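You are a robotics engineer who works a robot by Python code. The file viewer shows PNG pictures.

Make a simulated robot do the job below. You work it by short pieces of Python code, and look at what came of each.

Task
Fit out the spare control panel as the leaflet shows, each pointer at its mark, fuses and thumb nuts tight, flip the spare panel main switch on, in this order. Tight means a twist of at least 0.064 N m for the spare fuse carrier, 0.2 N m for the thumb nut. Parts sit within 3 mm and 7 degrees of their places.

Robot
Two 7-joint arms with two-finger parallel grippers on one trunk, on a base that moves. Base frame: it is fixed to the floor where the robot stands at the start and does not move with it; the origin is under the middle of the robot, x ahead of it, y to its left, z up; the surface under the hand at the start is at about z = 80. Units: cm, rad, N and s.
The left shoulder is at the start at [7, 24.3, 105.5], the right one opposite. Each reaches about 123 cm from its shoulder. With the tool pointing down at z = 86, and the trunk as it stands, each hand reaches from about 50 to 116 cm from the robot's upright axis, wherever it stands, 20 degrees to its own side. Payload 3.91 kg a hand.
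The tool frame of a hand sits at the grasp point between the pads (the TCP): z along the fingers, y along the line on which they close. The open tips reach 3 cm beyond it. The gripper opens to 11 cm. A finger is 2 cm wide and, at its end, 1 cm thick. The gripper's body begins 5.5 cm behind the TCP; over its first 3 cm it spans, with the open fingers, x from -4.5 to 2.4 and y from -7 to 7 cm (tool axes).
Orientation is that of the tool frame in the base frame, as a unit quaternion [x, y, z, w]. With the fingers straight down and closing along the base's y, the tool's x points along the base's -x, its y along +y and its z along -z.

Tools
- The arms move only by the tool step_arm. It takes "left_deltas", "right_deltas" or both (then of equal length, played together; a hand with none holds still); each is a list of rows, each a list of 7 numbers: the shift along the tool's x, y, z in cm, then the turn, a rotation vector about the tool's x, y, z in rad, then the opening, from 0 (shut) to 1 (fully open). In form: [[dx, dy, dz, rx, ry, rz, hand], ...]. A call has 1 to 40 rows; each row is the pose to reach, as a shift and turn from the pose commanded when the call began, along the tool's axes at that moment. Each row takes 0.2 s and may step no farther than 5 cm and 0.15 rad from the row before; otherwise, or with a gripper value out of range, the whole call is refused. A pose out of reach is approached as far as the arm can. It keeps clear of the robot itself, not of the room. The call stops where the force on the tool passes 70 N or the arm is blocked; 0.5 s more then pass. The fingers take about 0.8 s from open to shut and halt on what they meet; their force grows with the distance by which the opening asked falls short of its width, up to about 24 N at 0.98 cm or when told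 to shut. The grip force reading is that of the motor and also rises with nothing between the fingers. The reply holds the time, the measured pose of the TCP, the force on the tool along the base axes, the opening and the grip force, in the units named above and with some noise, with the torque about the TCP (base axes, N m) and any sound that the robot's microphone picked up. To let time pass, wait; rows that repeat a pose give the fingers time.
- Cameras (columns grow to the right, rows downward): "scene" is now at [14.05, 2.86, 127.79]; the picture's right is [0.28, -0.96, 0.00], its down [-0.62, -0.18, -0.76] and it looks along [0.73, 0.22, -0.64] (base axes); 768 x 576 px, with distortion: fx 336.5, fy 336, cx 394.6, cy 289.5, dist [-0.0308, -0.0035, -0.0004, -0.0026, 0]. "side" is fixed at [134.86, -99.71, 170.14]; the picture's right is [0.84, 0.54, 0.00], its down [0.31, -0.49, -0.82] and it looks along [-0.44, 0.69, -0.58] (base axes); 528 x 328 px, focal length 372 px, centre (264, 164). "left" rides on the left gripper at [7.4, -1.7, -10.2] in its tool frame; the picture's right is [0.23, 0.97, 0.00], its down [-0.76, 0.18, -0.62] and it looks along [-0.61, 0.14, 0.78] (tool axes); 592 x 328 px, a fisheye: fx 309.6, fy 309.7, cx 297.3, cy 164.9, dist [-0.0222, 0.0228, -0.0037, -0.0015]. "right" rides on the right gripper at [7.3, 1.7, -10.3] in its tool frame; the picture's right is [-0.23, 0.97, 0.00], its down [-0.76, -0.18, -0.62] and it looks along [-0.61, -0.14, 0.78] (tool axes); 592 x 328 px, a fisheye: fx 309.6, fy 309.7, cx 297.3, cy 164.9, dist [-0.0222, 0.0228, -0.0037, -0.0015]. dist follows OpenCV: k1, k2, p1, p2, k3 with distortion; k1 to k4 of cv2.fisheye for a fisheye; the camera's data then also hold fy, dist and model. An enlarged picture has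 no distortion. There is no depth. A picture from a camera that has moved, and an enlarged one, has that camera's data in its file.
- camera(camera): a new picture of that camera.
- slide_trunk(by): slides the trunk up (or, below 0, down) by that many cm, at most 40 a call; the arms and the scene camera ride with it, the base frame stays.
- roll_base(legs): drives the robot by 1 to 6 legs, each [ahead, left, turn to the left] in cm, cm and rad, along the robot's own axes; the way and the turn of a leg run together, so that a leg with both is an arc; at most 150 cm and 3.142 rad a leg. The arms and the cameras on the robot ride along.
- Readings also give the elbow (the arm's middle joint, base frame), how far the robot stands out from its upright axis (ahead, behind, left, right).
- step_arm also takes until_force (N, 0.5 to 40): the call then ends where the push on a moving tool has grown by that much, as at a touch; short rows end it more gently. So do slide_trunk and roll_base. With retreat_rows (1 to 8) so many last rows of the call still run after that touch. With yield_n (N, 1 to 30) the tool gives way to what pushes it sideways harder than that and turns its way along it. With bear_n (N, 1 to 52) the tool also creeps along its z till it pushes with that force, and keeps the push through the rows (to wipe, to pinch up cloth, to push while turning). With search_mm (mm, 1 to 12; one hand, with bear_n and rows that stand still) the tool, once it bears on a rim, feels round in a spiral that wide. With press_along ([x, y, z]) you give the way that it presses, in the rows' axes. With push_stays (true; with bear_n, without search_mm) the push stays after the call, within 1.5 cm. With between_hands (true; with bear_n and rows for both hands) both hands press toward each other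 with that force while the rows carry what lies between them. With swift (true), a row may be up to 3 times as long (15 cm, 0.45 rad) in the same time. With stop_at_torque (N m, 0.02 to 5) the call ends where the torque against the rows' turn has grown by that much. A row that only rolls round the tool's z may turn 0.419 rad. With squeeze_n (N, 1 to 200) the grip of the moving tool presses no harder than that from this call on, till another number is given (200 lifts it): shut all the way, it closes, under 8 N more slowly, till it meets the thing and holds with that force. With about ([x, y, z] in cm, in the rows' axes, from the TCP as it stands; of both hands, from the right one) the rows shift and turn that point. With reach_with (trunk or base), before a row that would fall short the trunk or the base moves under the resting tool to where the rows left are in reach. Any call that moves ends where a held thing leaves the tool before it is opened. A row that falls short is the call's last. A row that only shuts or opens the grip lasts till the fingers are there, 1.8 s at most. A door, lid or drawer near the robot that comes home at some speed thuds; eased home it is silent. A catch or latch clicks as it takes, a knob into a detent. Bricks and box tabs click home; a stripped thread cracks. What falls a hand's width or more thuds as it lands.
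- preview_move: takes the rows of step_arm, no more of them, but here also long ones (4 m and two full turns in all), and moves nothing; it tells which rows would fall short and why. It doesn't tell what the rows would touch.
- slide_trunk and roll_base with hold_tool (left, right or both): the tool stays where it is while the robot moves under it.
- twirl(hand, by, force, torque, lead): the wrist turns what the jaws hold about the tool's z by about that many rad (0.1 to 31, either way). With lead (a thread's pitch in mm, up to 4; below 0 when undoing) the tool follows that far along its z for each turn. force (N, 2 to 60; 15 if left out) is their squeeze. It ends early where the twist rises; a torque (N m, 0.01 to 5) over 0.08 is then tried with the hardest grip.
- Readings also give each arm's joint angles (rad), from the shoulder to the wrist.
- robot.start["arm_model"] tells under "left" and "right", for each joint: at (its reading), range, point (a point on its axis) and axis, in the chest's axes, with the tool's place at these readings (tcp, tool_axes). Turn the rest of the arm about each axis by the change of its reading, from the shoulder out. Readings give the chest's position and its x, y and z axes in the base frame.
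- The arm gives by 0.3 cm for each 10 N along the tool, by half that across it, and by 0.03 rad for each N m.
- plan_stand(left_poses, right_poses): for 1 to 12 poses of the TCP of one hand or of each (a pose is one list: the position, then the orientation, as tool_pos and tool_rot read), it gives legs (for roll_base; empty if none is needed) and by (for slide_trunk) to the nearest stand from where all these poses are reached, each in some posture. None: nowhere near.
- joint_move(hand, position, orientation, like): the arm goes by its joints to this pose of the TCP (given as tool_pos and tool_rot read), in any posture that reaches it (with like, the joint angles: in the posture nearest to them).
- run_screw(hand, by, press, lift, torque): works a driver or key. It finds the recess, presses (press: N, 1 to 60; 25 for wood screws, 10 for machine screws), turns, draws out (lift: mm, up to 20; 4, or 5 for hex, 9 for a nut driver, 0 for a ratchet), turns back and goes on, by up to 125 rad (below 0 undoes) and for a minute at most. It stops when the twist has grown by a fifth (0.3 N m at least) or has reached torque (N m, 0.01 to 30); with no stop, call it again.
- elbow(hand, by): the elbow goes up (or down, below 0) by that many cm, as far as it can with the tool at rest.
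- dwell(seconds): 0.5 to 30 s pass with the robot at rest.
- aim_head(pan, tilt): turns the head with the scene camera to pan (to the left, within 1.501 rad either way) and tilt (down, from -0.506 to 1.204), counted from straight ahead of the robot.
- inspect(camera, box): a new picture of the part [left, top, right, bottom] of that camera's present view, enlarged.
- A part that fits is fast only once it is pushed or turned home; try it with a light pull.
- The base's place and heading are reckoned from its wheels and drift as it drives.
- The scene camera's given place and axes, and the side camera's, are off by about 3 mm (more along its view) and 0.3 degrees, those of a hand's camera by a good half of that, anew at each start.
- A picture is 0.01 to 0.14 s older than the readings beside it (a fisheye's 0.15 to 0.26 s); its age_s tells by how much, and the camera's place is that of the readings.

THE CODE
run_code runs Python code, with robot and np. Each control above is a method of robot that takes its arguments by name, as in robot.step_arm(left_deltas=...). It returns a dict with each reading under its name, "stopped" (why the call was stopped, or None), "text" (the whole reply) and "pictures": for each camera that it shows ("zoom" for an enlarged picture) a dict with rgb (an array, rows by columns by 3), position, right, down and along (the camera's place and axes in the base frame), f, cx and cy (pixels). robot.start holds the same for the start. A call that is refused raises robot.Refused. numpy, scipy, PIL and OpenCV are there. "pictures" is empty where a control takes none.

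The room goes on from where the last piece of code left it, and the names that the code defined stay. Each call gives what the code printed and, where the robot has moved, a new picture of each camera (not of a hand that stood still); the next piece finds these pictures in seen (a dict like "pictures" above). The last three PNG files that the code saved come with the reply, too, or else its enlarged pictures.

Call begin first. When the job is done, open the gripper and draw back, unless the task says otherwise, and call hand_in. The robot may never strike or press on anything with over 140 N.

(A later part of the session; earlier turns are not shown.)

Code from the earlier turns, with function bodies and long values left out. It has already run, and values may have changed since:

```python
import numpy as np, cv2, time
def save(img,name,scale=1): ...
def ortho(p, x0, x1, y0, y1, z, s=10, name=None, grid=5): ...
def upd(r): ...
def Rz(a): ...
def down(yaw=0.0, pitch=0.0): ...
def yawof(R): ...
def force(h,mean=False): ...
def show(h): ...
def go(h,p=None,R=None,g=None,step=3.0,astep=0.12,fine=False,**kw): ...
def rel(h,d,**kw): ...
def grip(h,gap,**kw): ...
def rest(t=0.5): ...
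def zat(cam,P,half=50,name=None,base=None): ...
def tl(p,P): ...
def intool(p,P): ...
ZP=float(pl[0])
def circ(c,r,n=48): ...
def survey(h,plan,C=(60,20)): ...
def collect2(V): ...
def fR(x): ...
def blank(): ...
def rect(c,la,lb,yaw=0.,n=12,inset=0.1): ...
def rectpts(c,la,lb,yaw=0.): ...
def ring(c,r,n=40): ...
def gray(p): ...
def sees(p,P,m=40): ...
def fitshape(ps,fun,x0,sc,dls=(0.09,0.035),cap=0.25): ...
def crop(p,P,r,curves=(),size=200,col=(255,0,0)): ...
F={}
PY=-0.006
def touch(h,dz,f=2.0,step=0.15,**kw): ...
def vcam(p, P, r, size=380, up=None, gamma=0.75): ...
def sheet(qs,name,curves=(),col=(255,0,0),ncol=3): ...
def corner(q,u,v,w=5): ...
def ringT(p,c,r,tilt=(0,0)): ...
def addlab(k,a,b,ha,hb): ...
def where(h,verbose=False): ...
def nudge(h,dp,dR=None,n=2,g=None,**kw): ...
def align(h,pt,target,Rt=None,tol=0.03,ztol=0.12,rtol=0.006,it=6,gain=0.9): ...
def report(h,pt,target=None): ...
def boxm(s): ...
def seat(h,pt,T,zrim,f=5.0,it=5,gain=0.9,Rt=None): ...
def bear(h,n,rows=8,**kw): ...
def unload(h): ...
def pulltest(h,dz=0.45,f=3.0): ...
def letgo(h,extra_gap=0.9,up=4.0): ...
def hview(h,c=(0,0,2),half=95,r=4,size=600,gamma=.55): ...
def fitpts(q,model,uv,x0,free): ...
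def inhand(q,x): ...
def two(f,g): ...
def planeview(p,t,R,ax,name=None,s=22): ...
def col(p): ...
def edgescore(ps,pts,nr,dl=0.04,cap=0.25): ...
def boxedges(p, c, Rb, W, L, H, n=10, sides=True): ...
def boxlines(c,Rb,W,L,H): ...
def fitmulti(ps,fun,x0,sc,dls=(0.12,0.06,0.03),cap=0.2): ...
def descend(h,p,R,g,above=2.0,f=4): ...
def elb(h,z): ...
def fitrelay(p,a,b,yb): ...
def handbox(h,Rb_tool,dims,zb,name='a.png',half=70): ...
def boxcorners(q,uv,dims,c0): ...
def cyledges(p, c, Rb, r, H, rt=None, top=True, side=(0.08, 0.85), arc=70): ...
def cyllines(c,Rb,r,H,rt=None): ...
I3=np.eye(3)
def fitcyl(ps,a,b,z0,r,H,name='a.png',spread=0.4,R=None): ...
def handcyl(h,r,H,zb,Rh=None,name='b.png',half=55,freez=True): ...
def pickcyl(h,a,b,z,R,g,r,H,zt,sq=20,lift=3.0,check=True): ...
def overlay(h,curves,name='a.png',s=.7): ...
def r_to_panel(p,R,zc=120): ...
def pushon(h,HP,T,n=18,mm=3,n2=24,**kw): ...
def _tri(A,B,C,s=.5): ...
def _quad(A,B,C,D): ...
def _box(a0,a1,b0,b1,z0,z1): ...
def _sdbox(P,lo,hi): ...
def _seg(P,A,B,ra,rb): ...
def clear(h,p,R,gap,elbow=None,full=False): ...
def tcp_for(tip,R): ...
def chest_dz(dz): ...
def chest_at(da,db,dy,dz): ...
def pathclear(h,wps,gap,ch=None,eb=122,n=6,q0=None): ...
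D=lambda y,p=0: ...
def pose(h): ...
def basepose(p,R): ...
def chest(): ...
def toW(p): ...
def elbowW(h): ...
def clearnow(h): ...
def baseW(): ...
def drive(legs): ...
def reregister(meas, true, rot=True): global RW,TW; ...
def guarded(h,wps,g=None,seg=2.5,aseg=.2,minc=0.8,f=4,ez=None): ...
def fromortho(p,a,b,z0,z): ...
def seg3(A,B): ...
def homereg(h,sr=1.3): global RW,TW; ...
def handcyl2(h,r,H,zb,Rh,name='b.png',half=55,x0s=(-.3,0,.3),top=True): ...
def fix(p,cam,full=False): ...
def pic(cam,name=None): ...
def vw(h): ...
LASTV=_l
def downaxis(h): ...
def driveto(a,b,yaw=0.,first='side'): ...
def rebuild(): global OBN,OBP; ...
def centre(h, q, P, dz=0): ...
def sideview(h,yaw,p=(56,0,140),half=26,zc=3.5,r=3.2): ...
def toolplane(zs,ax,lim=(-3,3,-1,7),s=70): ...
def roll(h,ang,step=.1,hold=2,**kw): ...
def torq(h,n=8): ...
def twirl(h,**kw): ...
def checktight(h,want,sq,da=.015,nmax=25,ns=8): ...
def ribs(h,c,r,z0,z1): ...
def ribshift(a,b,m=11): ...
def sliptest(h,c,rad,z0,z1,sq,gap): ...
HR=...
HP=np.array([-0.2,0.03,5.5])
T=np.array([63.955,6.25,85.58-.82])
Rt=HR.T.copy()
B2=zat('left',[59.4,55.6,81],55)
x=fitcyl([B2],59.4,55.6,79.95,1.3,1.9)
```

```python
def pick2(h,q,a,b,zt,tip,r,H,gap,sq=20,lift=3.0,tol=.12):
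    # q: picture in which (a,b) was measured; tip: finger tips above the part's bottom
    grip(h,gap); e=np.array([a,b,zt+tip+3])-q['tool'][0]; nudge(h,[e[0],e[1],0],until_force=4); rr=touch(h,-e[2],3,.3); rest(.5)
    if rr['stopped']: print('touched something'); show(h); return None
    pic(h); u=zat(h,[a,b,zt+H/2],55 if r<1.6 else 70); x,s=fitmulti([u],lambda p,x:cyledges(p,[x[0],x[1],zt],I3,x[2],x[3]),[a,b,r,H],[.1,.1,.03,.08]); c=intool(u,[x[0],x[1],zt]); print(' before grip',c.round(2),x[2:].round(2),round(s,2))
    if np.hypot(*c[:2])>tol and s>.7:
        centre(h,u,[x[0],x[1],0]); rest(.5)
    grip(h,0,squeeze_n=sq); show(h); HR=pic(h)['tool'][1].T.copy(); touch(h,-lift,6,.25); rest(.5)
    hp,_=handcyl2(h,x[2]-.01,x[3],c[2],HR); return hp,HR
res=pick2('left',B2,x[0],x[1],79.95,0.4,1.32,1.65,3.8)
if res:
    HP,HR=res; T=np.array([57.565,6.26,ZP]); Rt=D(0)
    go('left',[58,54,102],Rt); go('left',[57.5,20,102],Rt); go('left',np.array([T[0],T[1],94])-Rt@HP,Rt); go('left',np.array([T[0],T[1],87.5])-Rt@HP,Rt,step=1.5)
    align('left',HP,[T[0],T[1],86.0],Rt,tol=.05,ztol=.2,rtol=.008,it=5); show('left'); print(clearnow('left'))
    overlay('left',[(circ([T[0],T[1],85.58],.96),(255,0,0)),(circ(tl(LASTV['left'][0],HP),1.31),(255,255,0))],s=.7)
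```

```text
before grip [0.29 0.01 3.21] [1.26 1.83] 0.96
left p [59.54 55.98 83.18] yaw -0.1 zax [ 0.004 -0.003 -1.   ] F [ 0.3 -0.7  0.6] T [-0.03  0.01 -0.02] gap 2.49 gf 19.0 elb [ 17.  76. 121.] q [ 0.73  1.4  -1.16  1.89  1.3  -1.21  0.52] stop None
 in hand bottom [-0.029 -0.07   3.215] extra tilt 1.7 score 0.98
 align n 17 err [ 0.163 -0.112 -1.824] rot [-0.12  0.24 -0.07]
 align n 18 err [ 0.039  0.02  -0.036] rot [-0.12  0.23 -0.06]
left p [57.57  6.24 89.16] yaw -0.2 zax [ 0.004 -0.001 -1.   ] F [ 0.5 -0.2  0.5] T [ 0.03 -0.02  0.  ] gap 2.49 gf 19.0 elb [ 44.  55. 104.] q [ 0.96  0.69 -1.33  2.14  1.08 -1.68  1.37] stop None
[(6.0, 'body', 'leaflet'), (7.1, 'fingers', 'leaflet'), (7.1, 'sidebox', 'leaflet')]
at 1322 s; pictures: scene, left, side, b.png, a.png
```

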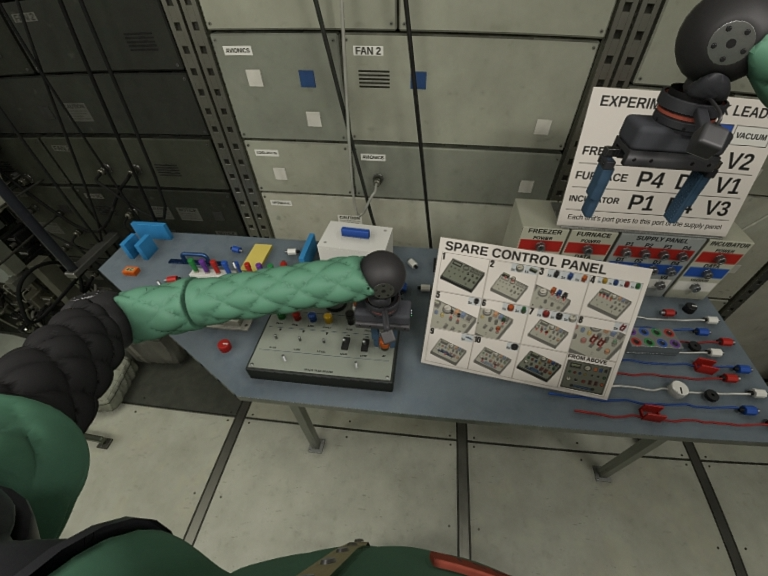

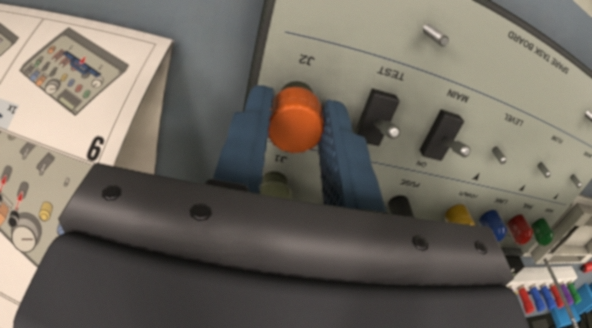

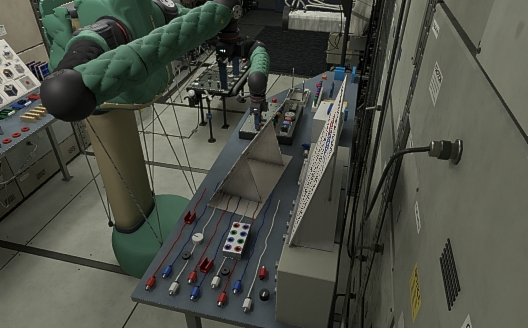

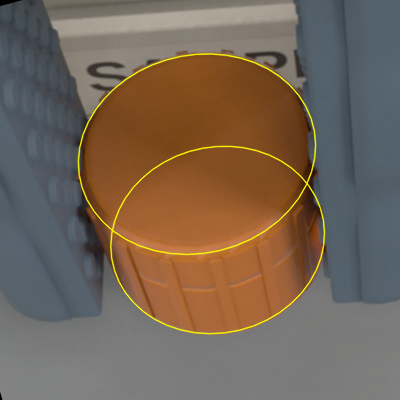

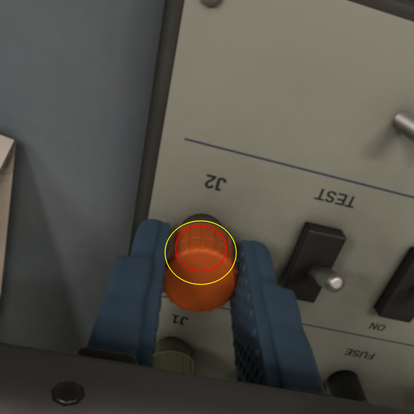

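```python
nudge('left',[0,0,1.0]); elb('left',122)
align('left',HP,[T[0],T[1],86.0],Rt,tol=.05,ztol=.2,rtol=.008,it=5)
ok=pushon('left',HP,T,n=16,mm=2.5); show('left')
sheet([vcam(LASTV['left'][0],[T[0],T[1],85.5],3,420,gamma=.55)],'a.png')
if ok and pulltest('left'): letgo('left',0.7,6)
```

```text
align n 17 err [-0.008  0.082 -1.036] rot [-0.08  0.25 -0.06]
 align n 18 err [ 0.041 -0.037 -0.018] rot [-0.12  0.25 -0.06]
 align n 18 err [ 0.051 -0.042  0.029] rot [-0.12  0.25 -0.06]
 align n 18 err [ 0.059 -0.047  0.076] rot [-0.12  0.25 -0.06]
 align n 18 err [-0.033 -0.063  0.026] rot [-0.12  0.25 -0.06]
 align n 18 err [-0.023  0.065  0.001] rot [-0.12  0.25 -0.05]
  bear: the left tool went since the first touch: [-0.17, 0.05, -1.19] | heard: snap | stopped in row 8 (left hand): it sank and bears again, or is held from two sides; the commanded pose is now the measured one
 part [57.432  6.264 84.644] off [-0.133  0.004  0.27 ] n 17 F [ 0.1 -0.7 -1.1] T [-0.03  0.01 -0.05] gap 2.49
left p [57.32  6.25 87.73] yaw -0.2 zax [ 0.002 -0.011 -1.   ] F [-0.9 -0.8 -2.4] T [-0.03  0.01 -0.05] gap 2.49 gf 19.1 elb [ 51.  55. 120.] q [ 1.4   0.69 -1.84  2.14  1.23 -1.32  1.52] stop None
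 pull: F0 [ 0.4 -0.4 -1.5] stopped dz 0.00 F [ 0.6 -0.5 -2.2]
at 1341 s; pictures: scene, left, side, a.png
```

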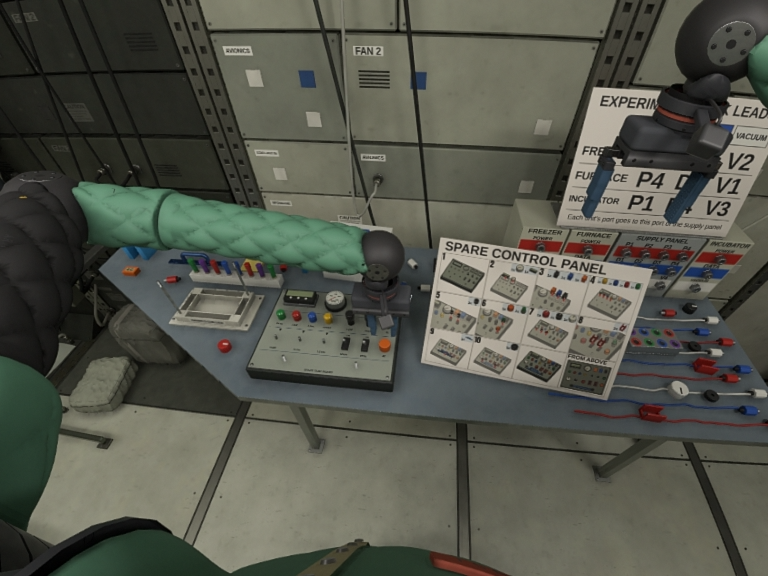

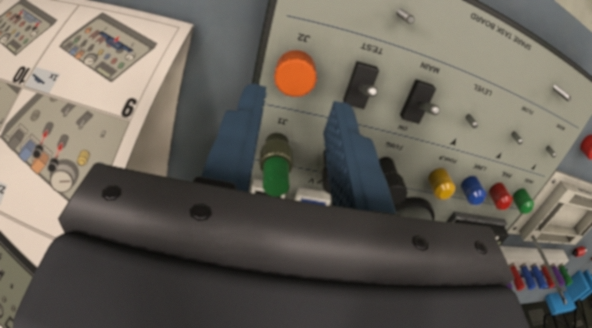

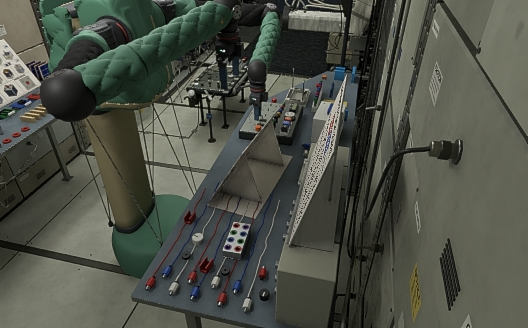

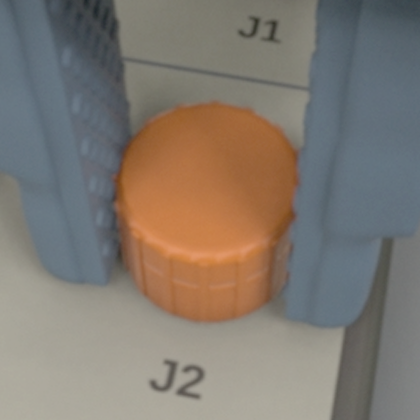

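```python
def pointer(p,c,r,dark=False,name=None):
    s=80; im=ortho(p,c[0]-r,c[0]+r,c[1]-r,c[1]+r,c[2],s,None,0); n=im.shape[0]; m=im.shape[1]
    g=im.astype(float).min(2) if not dark else -im.astype(float).mean(2); Y,X=np.mgrid[:n,:m]; da=r-(Y+.5)/s; db=r-(X+.5)/s; ins=np.hypot(da,db)<r*.9
    lo,hi=np.median(g[ins]),np.percentile(g[ins],98.5); M=((g>(lo+hi)/2)&ins).astype(np.uint8); k,lab,st,_=cv2.connectedComponentsWithStats(M); M=lab==1+np.argmax(st[1:,4])
    P=np.c_[da[M],db[M]]; mu=P.mean(0); w,v=np.linalg.eigh(np.cov(P.T)); ax=v[:,1]*np.sign(v[:,1]@mu)
    a1,a2=np.arctan2(ax[1],ax[0]),np.arctan2(mu[1],mu[0]); print(' pointer: axis %.1f centroid %.1f deg, at r %.2f'%(np.degrees(a1),np.degrees(a2),np.hypot(*mu)))
    if name: im=im.copy(); im[M&((X+Y)%6==0)]=(0,255,0); save(im,name)
    return a1
go('left',[57,20,102],D(-30)); go('left',[56.4,46.5,100],D(-90),g=4.4/11); elb('left',126); go('left',[56.5,46.6,89],D(-90)); rest(.6); pic('left'); B2=zat('left',[56.4,46.1,81],55); show('left')
x=fitcyl([B2],56.5,46.2,79.8,1.4,1.8); ang=pointer(B2,[x[0],x[1],79.8+x[3]+.05],x[2],name='b.png')
```

```text
left p [56.33 46.44 88.99] yaw -90.1 zax [-0.005  0.004 -1.   ] F [-0.1 -0.2  0.3] T [ 0.01 -0.03 -0.01] gap 4.38 gf 0.0 elb [ 19.  76. 124.] q [ 1.06  1.4  -1.47  2.1   1.28 -1.27 -0.83] stop None
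 cyl [56.64  45.949  1.419  1.822] score 0.96
 pointer: axis -90.7 centroid -88.6 deg, at r 0.69
at 1351 s; pictures: scene, left, side, a.png, b.png
```

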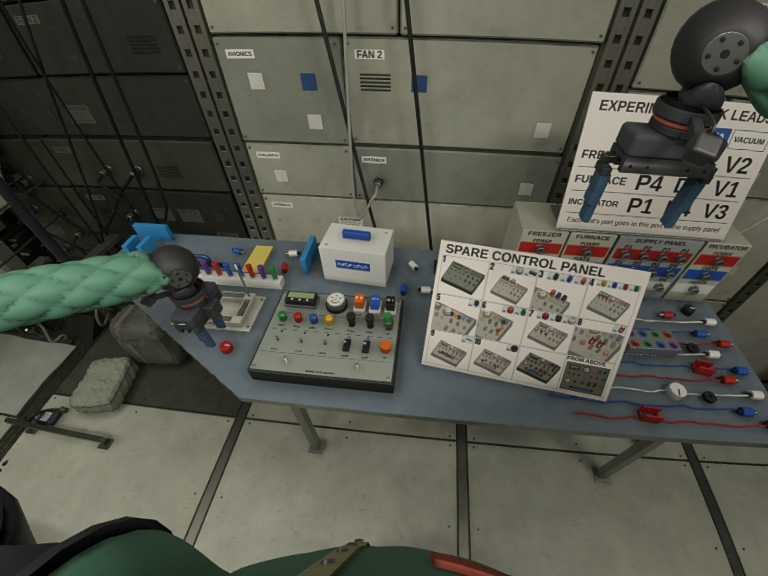

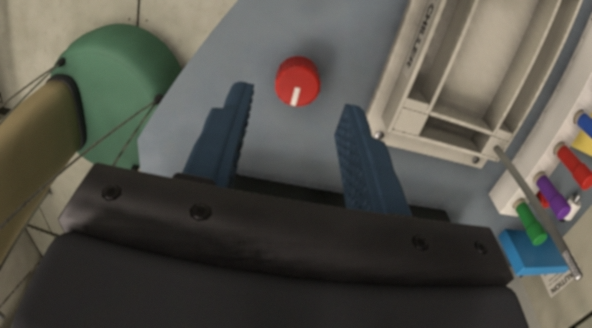

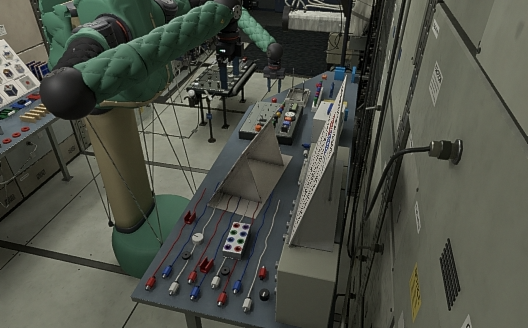

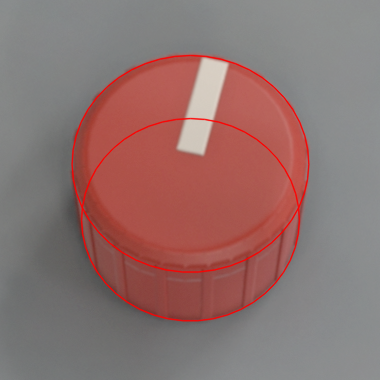

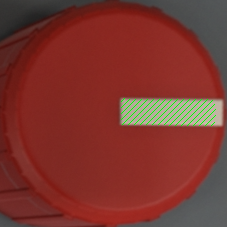

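```python
def calz(h,HP,HR,Rt,r,H,spot=(53,20.3)):
    go(h,np.array([*spot,ZP+3.5])-Rt@HP,Rt); go(h,np.array([*spot,ZP+.9])-Rt@HP,Rt,step=.8,until_force=3); rr=touch(h,1.6,2.0,.06); rest(.5); t,R,n=where(h)
    zb=HP[2]+((t+R@HP)[2]-ZP); print(' zb',round(HP[2],2),'->',round(zb,2),'n',n,'F',force(h,True).round(1))
    hp,_=handcyl2(h,r,H,zb,HR,x0s=(HP[0]-.15,HP[0]+.15)); nudge(h,[0,0,3]); return hp
def handpointer(h,HP,HR,r,H,dark=False):
    b=pic(h); c=tl(b,HP+HR@[0,0,H]); z=zat(h,c,60,base=b); return pointer(z,c,r,dark)-yawof(z['tool'][1])
res=pick2('left',B2,x[0],x[1],79.8,0.4,1.41,1.82,4.0)
if res:
    HP,HR=res; go('left',[56,44,100],D(-70)); go('left',[53,20.3,98],D(0)); elb('left',124)
    HP=calz('left',HP,HR,D(0),1.39,1.85)
    rest(.5); pa=handpointer('left',HP,HR,1.39,1.9); print('pointer in hand %.1f'%np.degrees(pa))
    T=np.array([*F['LEVEL'][:2],ZP]); Rt=down(PY-pa)
    go('left',np.array([T[0],T[1],87.4])-Rt@HP,Rt,step=1.5)
    align('left',HP,[T[0],T[1],86.0],Rt,tol=.05,ztol=.2,rtol=.008,it=5); show('left')
    overlay('left',[(circ([T[0],T[1],85.67],.3),(0,255,0)),(circ(tl(LASTV['left'][0],HP),1.39),(255,255,0))],s=.7)
```

```text
before grip [ 0.03 -0.    3.48] [1.38 1.96] 0.97
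left p [56.61 45.93 83.25] yaw -90.1 zax [-0.006  0.001 -1.   ] F [0.1 0.2 0.9] T [ 0.    0.   -0.02] gap 2.7 gf 18.6 elb [ 21.  75. 122.] q [ 1.02  1.35 -1.53  2.05  1.22 -1.2  -0.81] stop None
 in hand bottom [ 0.009 -0.031  3.476] extra tilt 5.7 score 0.97
  note: stopped in row 21 (left hand): the force on the tool changed by as much as was asked; the commanded pose now lies on the row's line, as far along as the tool got
 zb 3.48 -> 3.43 n 8 F [ 0.3 -0.5 -0.3]
 in hand bottom [-0.042 -0.026  3.428] extra tilt 2.1 score 0.95
 pointer: axis -1.1 centroid -0.3 deg, at r 0.69
pointer in hand -1.0
 align n 13 err [ 0.07   0.024 -1.501] rot [-0.02 -0.06 -0.1 ]
 align n 15 err [-0.045  0.074 -0.04 ] rot [-0.   -0.05 -0.09]
 align n 14 err [-0.044 -0.024  0.029] rot [-0.01 -0.06 -0.1 ]
 align n 14 err [-0.043 -0.022  0.028] rot [-0.01 -0.06 -0.1 ]
left p [57.7  20.61 89.36] yaw 0.6 zax [-0.002 -0.002 -1.   ] F [-0.8  0.3  0.9] T [0. 0. 0.] gap 2.7 gf 18.6 elb [ 40.  66. 121.] q [ 1.34  0.98 -1.76  2.2   1.23 -1.34  1.28] stop None
at 1382 s; pictures: scene, left, side, b.png, a.png
```

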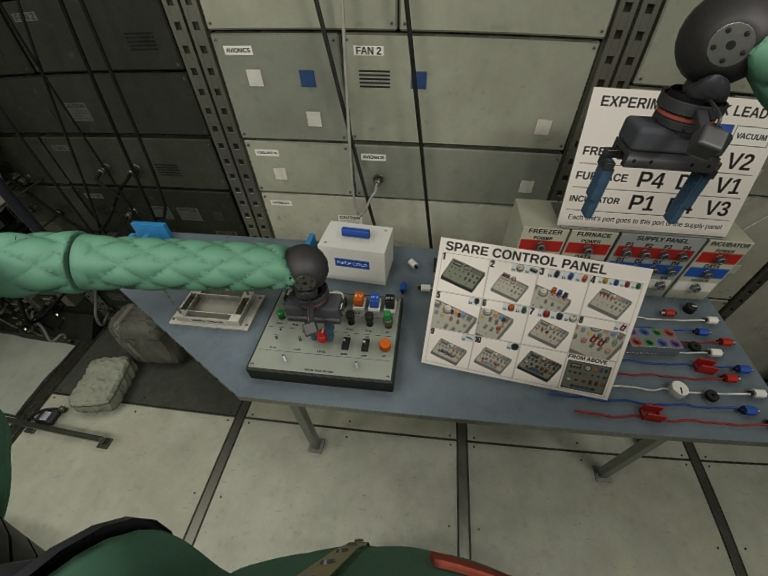

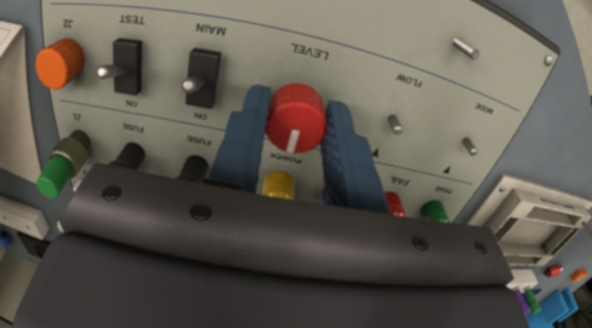

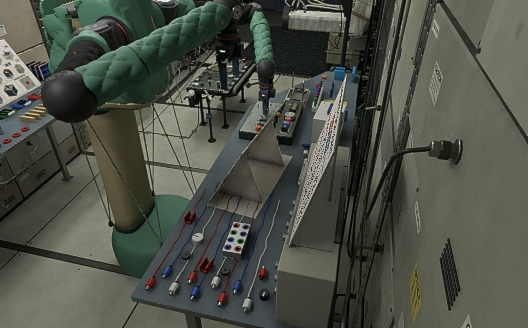

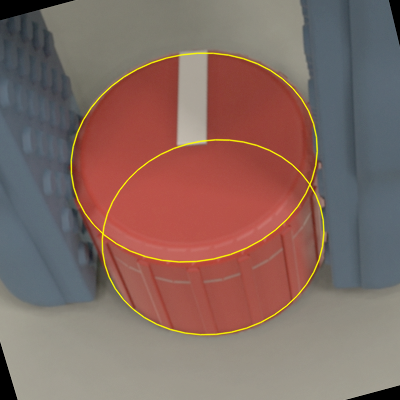

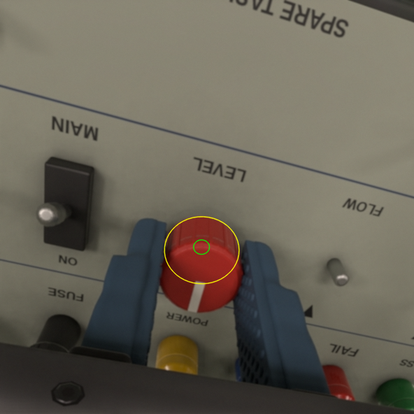

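```python
ok=pushon('left',HP,T,n=18,mm=2.5); show('left')
if ok and pulltest('left'):
    letgo('left',0.8,5); rest(.5); where('left'); pointer(LASTV['left'][0],[T[0],T[1],ZP+1.95],1.39)
sheet([vcam(LASTV['left'][0],[T[0]+1,T[1],85.5],3.5,420,gamma=.7,up=[1,0,0])],'a.png')
```

```text
bear: the left tool went since the first touch: [0.01, 0.04, -0.15] | heard: snap | stopped in row 8 (left hand): it sank and bears again, or is held from two sides; the commanded pose is now the measured one
 part [57.69  20.662 84.212] off [ 0.052  0.051 -0.162] n 14 F [ 0.3 -2.3  0.6] T [-0.03 -0.02  0.04] gap 2.7
left p [57.68 20.68 87.64] yaw 0.6 zax [-0.    -0.002 -1.   ] F [ 0.6 -2.7  0.6] T [-0.03 -0.02  0.04] gap 2.7 gf 18.8 elb [ 39.  66. 120.] q [ 1.31  0.97 -1.76  2.18  1.21 -1.33  1.28] stop None
 pull: F0 [ 0.8 -2.9  0.4] stopped dz 0.00 F [ 0.6  0.5 -1.9]
 pointer: axis 0.1 centroid 2.5 deg, at r 0.68
at 1392 s; pictures: scene, left, side, a.png
```

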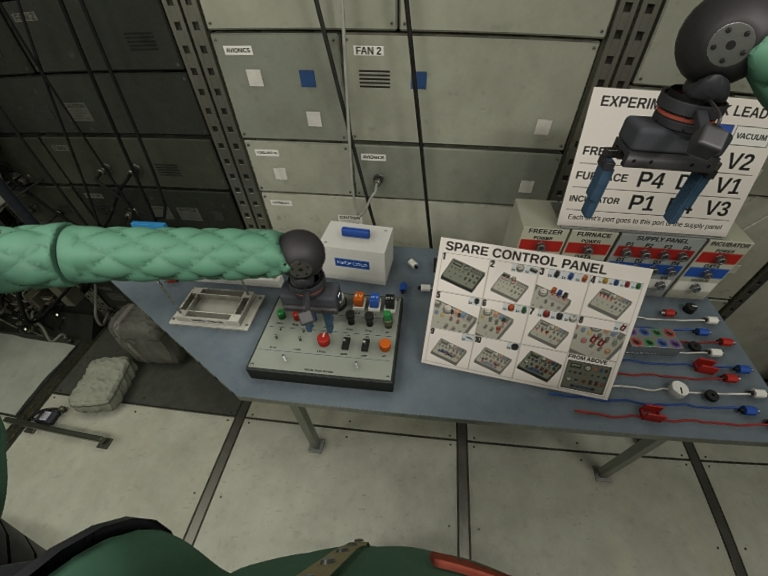

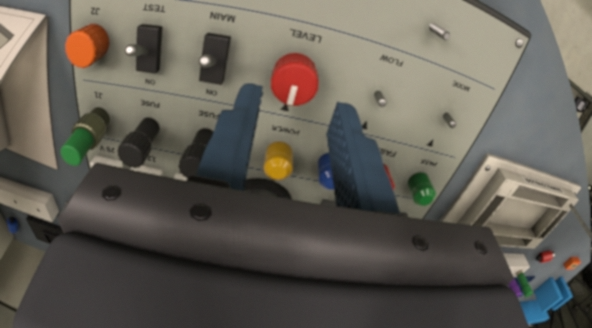

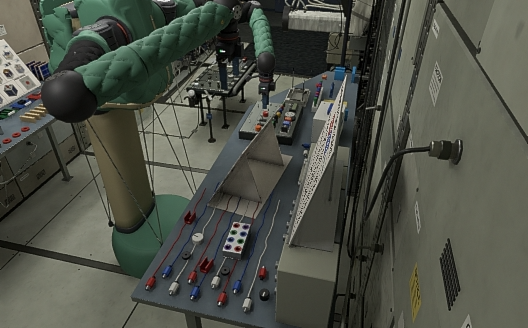

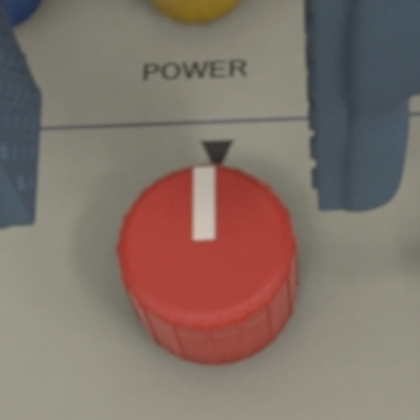

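```python
go('left',[60,30,106],D(0)); go('left',[64,58,116],D(0),g=1.0); elb('left',128)
RK=D(0,-.27)
for pit in(-.2,-.27,-.33): print(pit,clear('right',tcp_for([80.3,-76.2,80.7],D(0,pit)),D(0,pit),4.0))
go('right',[62,-62,120],D(0),g=4.2/11); go('right',[70,-75,100],D(0,-.1)); 
ok=guarded('right',[(tcp_for([79,-76.1,85.5],RK),RK)],seg=3); rest(.6); pic('right'); B2=zat('right',[80.2,-76.2,81],55); show('right')
x=fitcyl([B2],80.2,-76.2,80.15,1.4,1.85); ang=pointer(B2,[x[0],x[1],80.15+x[3]+.05],x[2])
```

```text
-0.2 [(0.2, 'sidebox', 'ports'), (2.0, 'body', 'ports'), (2.4, 'flange', 'ports')]
-0.27 [(0.8, 'sidebox', 'ports'), (2.5, 'body', 'ports'), (2.9, 'fingers', 'ports')]
-0.33 [(1.4, 'sidebox', 'ports'), (3.0, 'fingers', 'ports'), (3.1, 'body', 'ports')]
 at [ 78.2 -76.1  88.6] elbow [ 25. -76. 124.] [(2.1, 'sidebox', 'ports'), (3.4, 'fingers', 'ports'), (3.8, 'body', 'ports')]
right p [ 78.16 -76.14  88.6 ] yaw -0.2 zax [ 0.267 -0.002 -0.964] F [-1.3  1.   0.1] T [-0.01  0.   -0.02] gap 4.18 gf 0.0 elb [ 26. -76. 124.] q [ 1.34  1.28 -1.68  1.36  1.55 -0.96  0.1 ] stop None
 cyl [ 80.242 -76.171   1.384   1.918] score 0.98
 pointer: axis -96.0 centroid -83.6 deg, at r 0.62
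at 1412 s; pictures: scene, right, left, side, a.png
```

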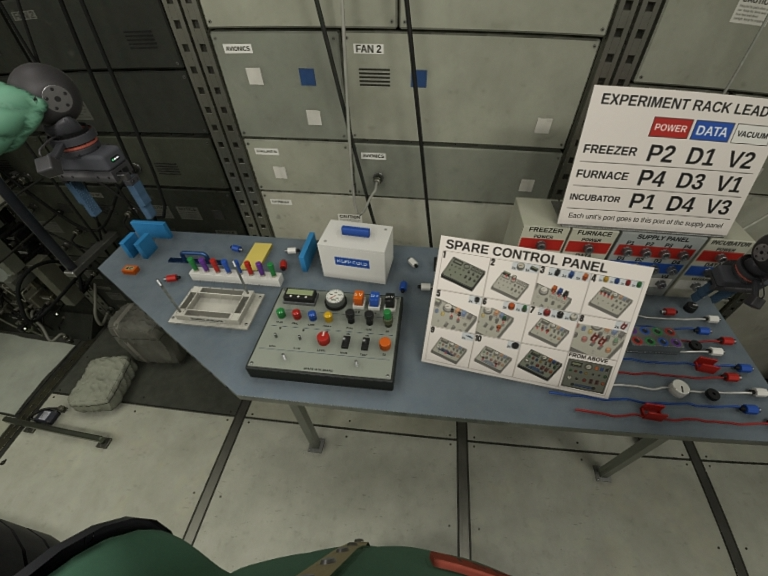

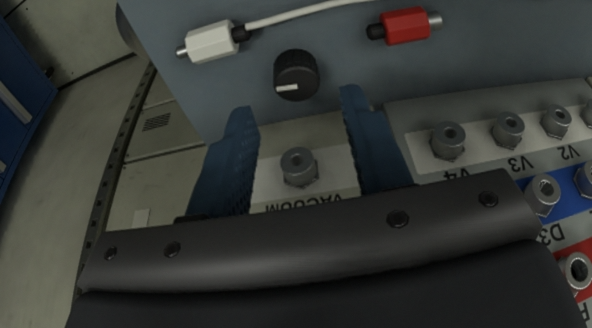

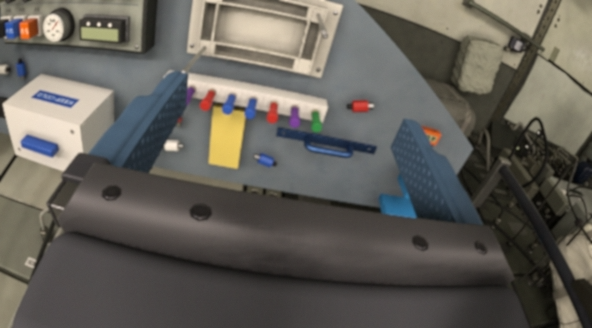

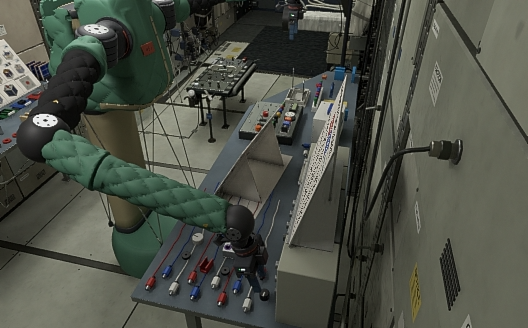

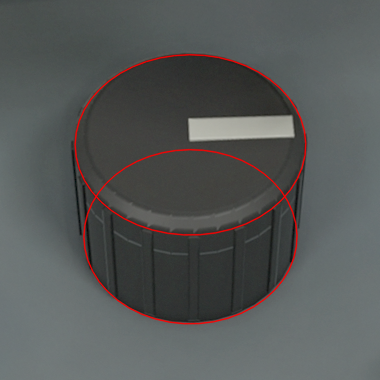

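```python
show('right'); print(clearnow('right'), x, RK.round(3))
pic('right','a.png')
```

```text
right p [ 78.16 -76.14  88.6 ] yaw -0.2 zax [ 0.267 -0.002 -0.964] F [-1.3  1.   0.1] T [-0.01  0.   -0.02] gap 4.18 gf 0.0 elb [ 26. -76. 124.] q [ 1.34  1.28 -1.68  1.36  1.55 -0.96  0.1 ] stop None
[(2.2, 'sidebox', 'ports'), (3.4, 'fingers', 'ports'), (3.8, 'body', 'ports')] [ 80.242 -76.171   1.384   1.918] [[-0.964  0.     0.267]
 [ 0.     1.     0.   ]
 [-0.267  0.    -0.964]]
at 1412 s; pictures: a.png
```

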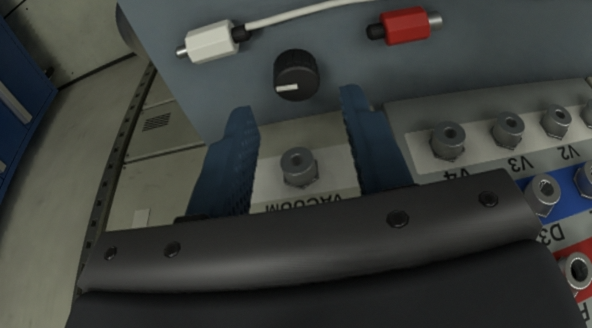

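```python
h='right'; RK=down(0,-0.33); zt=80.15; a0,b0=x[0],x[1]
goal=tcp_for([a0+.2,b0,zt+.65],RK); print(goal, clear(h,goal,RK,4.2,elbowW(h)))
ok=guarded(h,[(goal+[0,0,3.0],RK)],seg=2.0)
rest(.6); b=pic(h); u=zat(h,[a0,b0,zt+1],55,base=b)
x1,s=fitmulti([u],lambda p,x:cyledges(p,[x[0],x[1],zt],I3,x[2],x[3]),[a0,b0,1.384,1.918],[.1,.1,.03,.08]); print(x1.round(3),s, u['tool'][0].round(2))
sheet([vcam(u,[x1[0],x1[1],zt+1],2.6,400,gamma=.6)],'a.png',cyllines([x1[0],x1[1],zt],I3,x1[2],x1[3]))
print(np.degrees(pointer(u,[x1[0],x1[1],zt+x1[3]],x1[2],name='b.png')))
```

```text
[ 79.47  -76.171  83.638] [(1.2, 'sidebox', 'ports'), (2.8, 'fingers', 'ports'), (2.9, 'body', 'ports')]
 at [ 79.5 -76.4  86.8] elbow [ 26. -76. 123.] [(1.5, 'sidebox', 'ports'), (1.9, 'fingers', 'ports'), (3.0, 'body', 'ports')]
[ 80.335 -76.229   1.412   1.82 ] 0.9344282746315002 [ 79.54 -76.31  86.73]
 pointer: axis -96.0 centroid -77.8 deg, at r 0.66
-96.00745239837131
at 1414 s; pictures: scene, right, side, a.png, b.png
```

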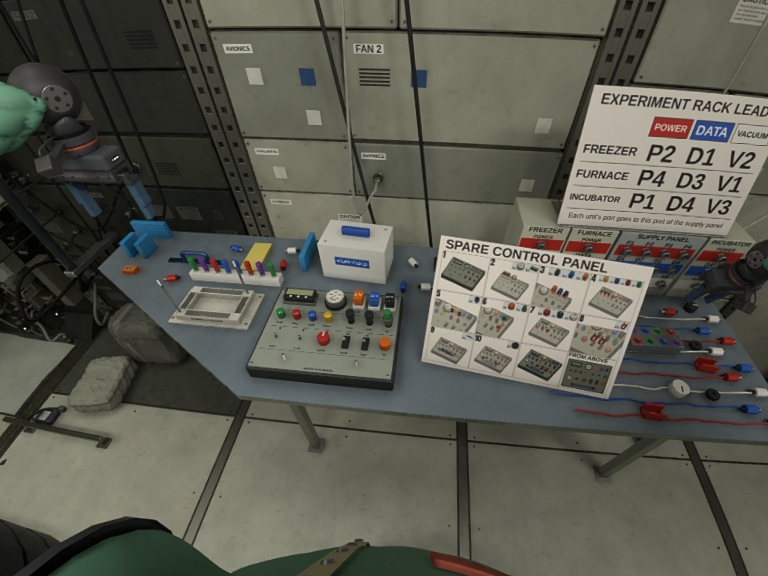

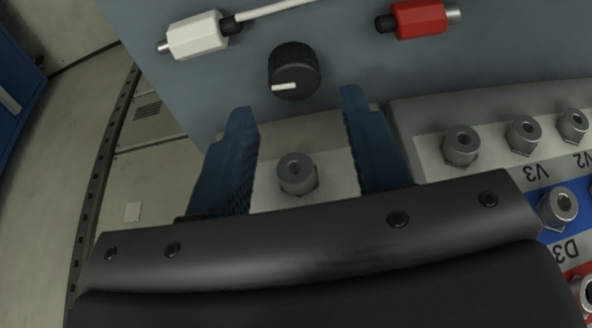

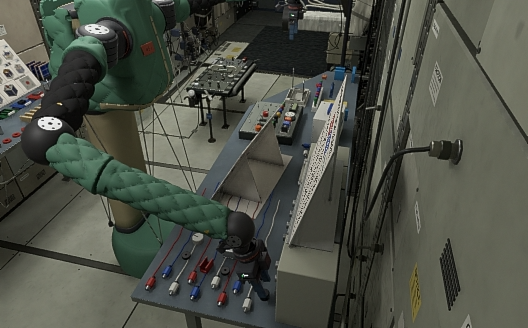

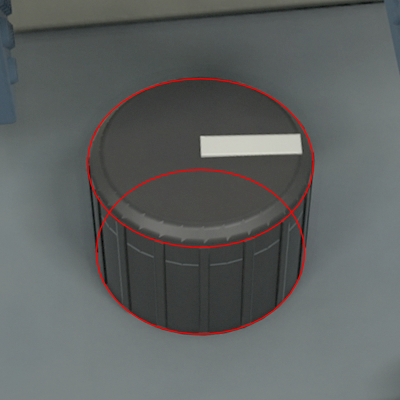

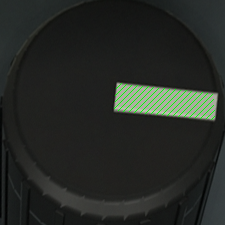

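```python
a0,b0=x1[0],x1[1]
goal=tcp_for([a0+.2,b0,zt+.65],RK); e=goal-u['tool'][0]; nudge(h,[e[0],e[1],0],until_force=4); rr=touch(h,-e[2],3,.3); rest(.5); show(h)
pic(h); u=zat(h,[a0,b0,zt+1],55)
x2,s=fitmulti([u],lambda p,x:cyledges(p,[x[0],x[1],zt],I3,x[2],x[3]),[a0,b0,1.39,1.9],[.1,.1,.03,.08]); c=intool(u,[x2[0],x2[1],zt]); print(x2.round(3),s,'bottom in tool',c.round(2),'top',intool(u,[x2[0],x2[1],zt+1.9]).round(2))
sheet([vcam(u,[x2[0],x2[1],zt+1],2.6,400,gamma=.6)],'a.png',cyllines([x2[0],x2[1],zt],I3,x2[2],x2[3])); print(clearnow(h))
```

```text
right p [ 79.43 -76.16  83.59] yaw 0.3 zax [ 0.32   0.003 -0.947] F [ 0.2  0.3 -0.4] T [-0.03  0.03  0.01] gap 4.18 gf 0.1 elb [ 27. -75. 122.] q [ 1.26  1.24 -1.68  1.31  1.55 -0.83  0.08] stop None
[ 80.17  -76.245   1.416   1.853] 0.9476200342178345 bottom in tool [ 0.45 -0.03  3.47] top [-0.16 -0.03  1.67]
[(1.2, 'sidebox', 'ports'), (2.9, 'fingers', 'ports'), (3.0, 'body', 'ports')]
at 1418 s; pictures: scene, right, side, a.png
```

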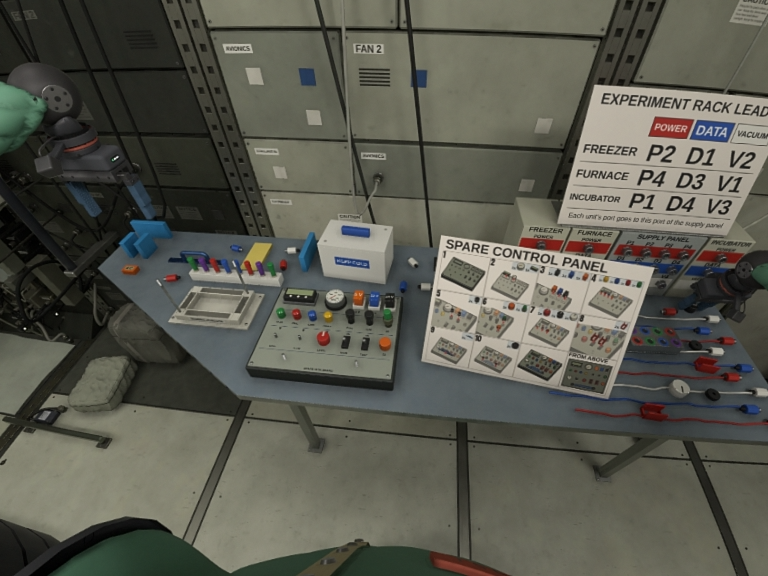

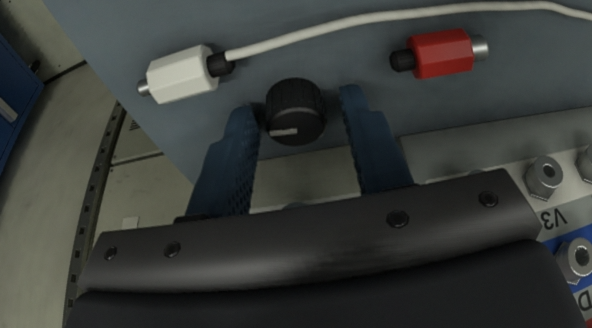

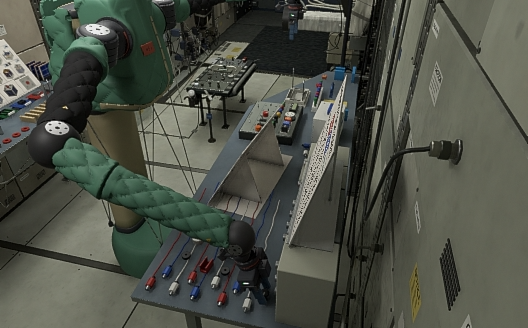

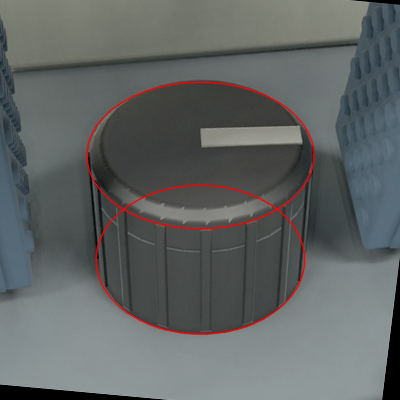

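```python
grip(h,0,squeeze_n=20); show(h); HR=pic(h)['tool'][1].T.copy(); touch(h,-2.5,6,.25); rel(h,[-3,0,1.5],step=1); rest(.6); show(h)
HP,HRn=handcyl2(h,1.405,1.86,c[2],HR,x0s=(.2,.45,.7))
b=pic(h); cc=tl(b,HP+HR@[0,0,1.9]); z=zat(h,cc,60,base=b); pa=pointer(z,cc,1.4,name='a.png'); 
ptool=z['tool'][1].T@np.array([np.cos(pa),np.sin(pa),0]); print(ptool, (z['tool'][1]@HR).round(3))
```

```text
right p [ 79.44 -76.18  83.57] yaw 0.4 zax [ 0.322  0.005 -0.947] F [ 0.5 -0.3 -0.6] T [-0.02  0.01  0.  ] gap 2.69 gf 18.7 elb [ 27. -75. 122.] q [ 1.26  1.24 -1.67  1.31  1.55 -0.82  0.08] stop None
right p [ 76.35 -76.13  87.61] yaw 0.4 zax [ 0.322  0.005 -0.947] F [-0.2 -0.3  0.5] T [ 0.04 -0.01  0.03] gap 2.69 gf 18.9 elb [ 23. -77. 123.] q [ 1.28  1.33 -1.64  1.42  1.51 -0.87  0.12] stop None
 in hand bottom [0.397 0.062 3.467] extra tilt -2.0 score 0.97
 pointer: axis -96.9 centroid -78.0 deg, at r 0.65
[ 0.116 -0.992 -0.041] [[ 1.     0.001 -0.001]
 [-0.001  1.     0.   ]
 [ 0.001 -0.     1.   ]]
at 1423 s; pictures: scene, right, side, b.png, a.png
```

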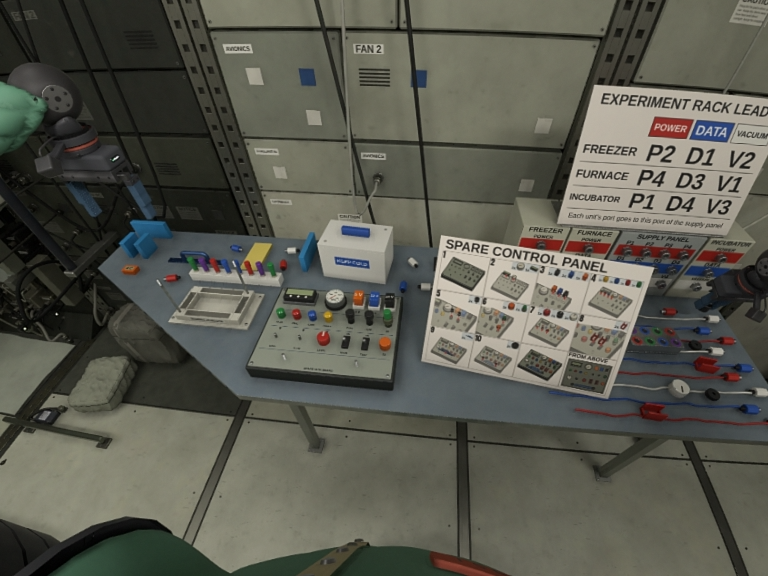

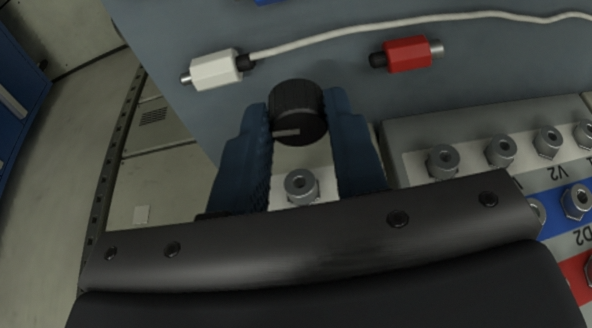

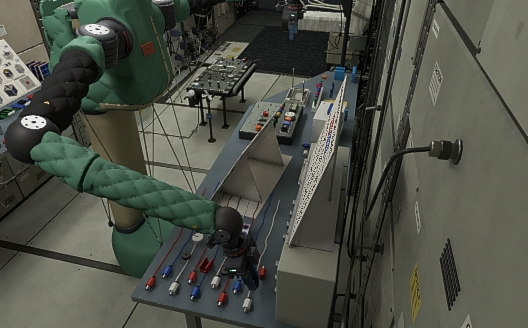

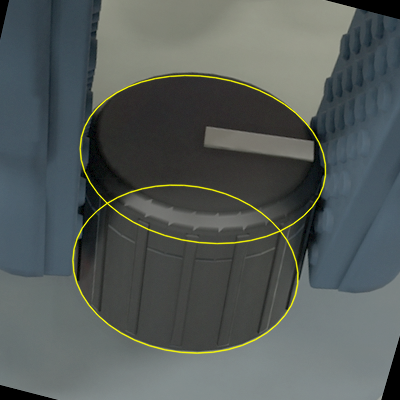

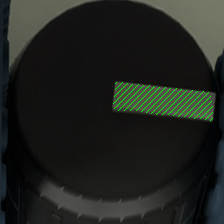

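```python
Rt=Rz(PY-pa)@HR.T; T=np.array([57.672,26.391,ZP]); print(np.degrees(yawof(Rt)),Rt[:,2].round(3))
p=T-Rt@HP; rel(h,[-3,0,6]); r_to_panel(p,Rt); show(h)
go(h,p+[0,0,5],Rt,step=2,until_force=5); rest(.6); show(h); print(clearnow(h))
e=align(h,HP,T+[0,0,3.2],Rt,tol=.06,ztol=.2,it=3)
overlay(h,[(circ([T[0],T[1],85.67],.3),(255,0,0)),(circ(LASTV[h][0]['tool'][0]+LASTV[h][0]['tool'][1]@HP,1.4),(255,255,0))])
```

```text
96.80309313676194 [-0.04   0.32  -0.947]
right p [ 57.87  25.6  104.01] yaw 96.4 zax [-0.039  0.316 -0.948] F [-0.4  0.4 -0.4] T [-0.03  0.01  0.  ] gap 2.69 gf 18.7 elb [ 61. -29. 137.] q [ 1.73  0.13 -1.86  1.87  1.64 -0.95  0.02] stop None
right p [58.15 25.85 92.62] yaw 97.1 zax [-0.046  0.322 -0.946] F [-0.3 -0.5  0. ] T [0.01 0.02 0.  ] gap 2.69 gf 18.6 elb [ 62. -27. 129.] q [ 1.6   0.09 -1.96  1.8   1.5  -0.86  0.03] stop None
[(12.9, 'forearm', 'leaflet'), (18.0, 'camera', 'leaflet'), (19.4, 'body', 'cold')]
 align n 7 err [-0.182 -0.164 -1.448] rot [-0.16 -0.36 -0.25]
 align n 8 err [ 0.049  0.001 -0.103] rot [-0.14  0.08 -0.25]
at 1445 s; pictures: scene, right, side, a.png
```

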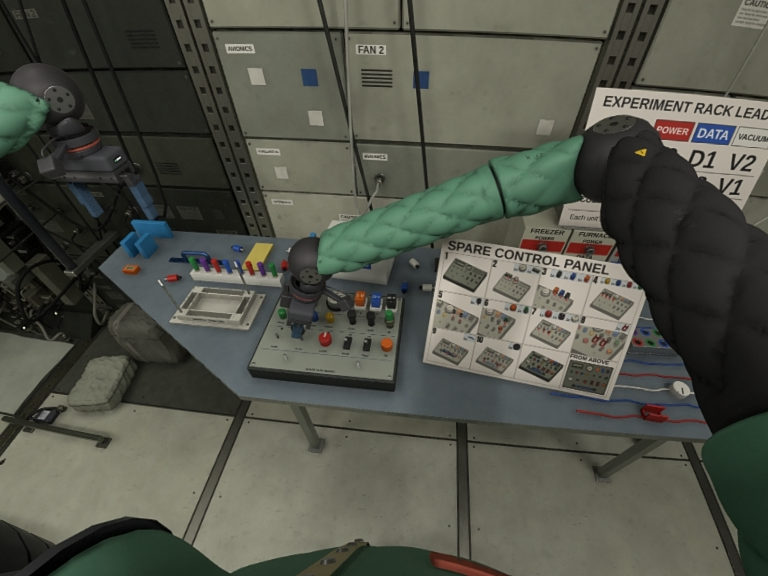

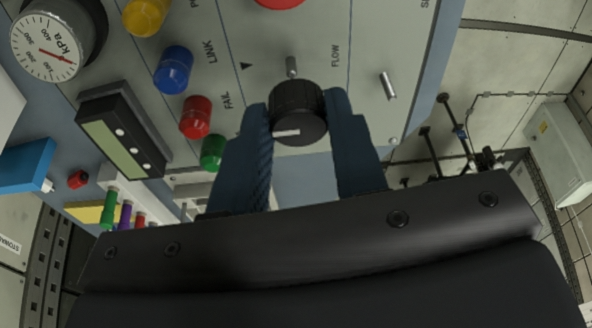

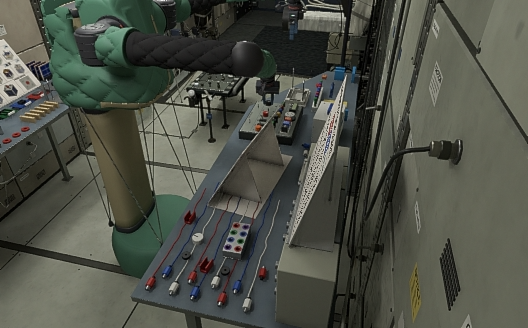

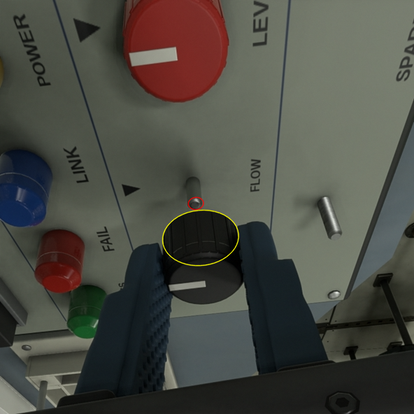

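```python
def calray(h,HP,Rt,spot=(53,20.3),zs=ZP,up=3.5):
    go(h,np.array([*spot,zs+up])-Rt@HP,Rt,step=1.5,until_force=4); go(h,np.array([*spot,zs+1.0])-Rt@HP,Rt,step=.8,until_force=3); rr=touch(h,1.8,2.0,.06); rest(.5); t,R,n=where(h)
    o=LASTV[h][0]['position']; P=t+R@HP; Fv=force(h,True); P2=o+(P-o)*(zs-o[2])/(P[2]-o[2]); hp=R.T@(P2-t)
    print(' part z %.3f'%P[2],'HP',HP.round(3),'->',hp.round(3),'scale %.4f'%((zs-o[2])/(P[2]-o[2])),'n',n,'F',Fv.round(1)); nudge(h,[0,0,up]); return hp
HP2=calray(h,HP,Rt)
HPb,_=handcyl2(h,1.405,1.86,HP[2],HR,x0s=(.3,.5))
```

```text
note: stopped in row 16 (right hand): the force on the tool changed by as much as was asked; the commanded pose now lies on the row's line, as far along as the tool got
 part z 84.520 HP [0.397 0.062 3.467] -> [0.308 0.042 3.651] scale 1.0132 n 9 F [-0.   0.1  0.5]
 in hand bottom [0.352 0.069 3.467] extra tilt -2.1 score 0.97
at 1456 s; pictures: scene, right, side, b.png
```

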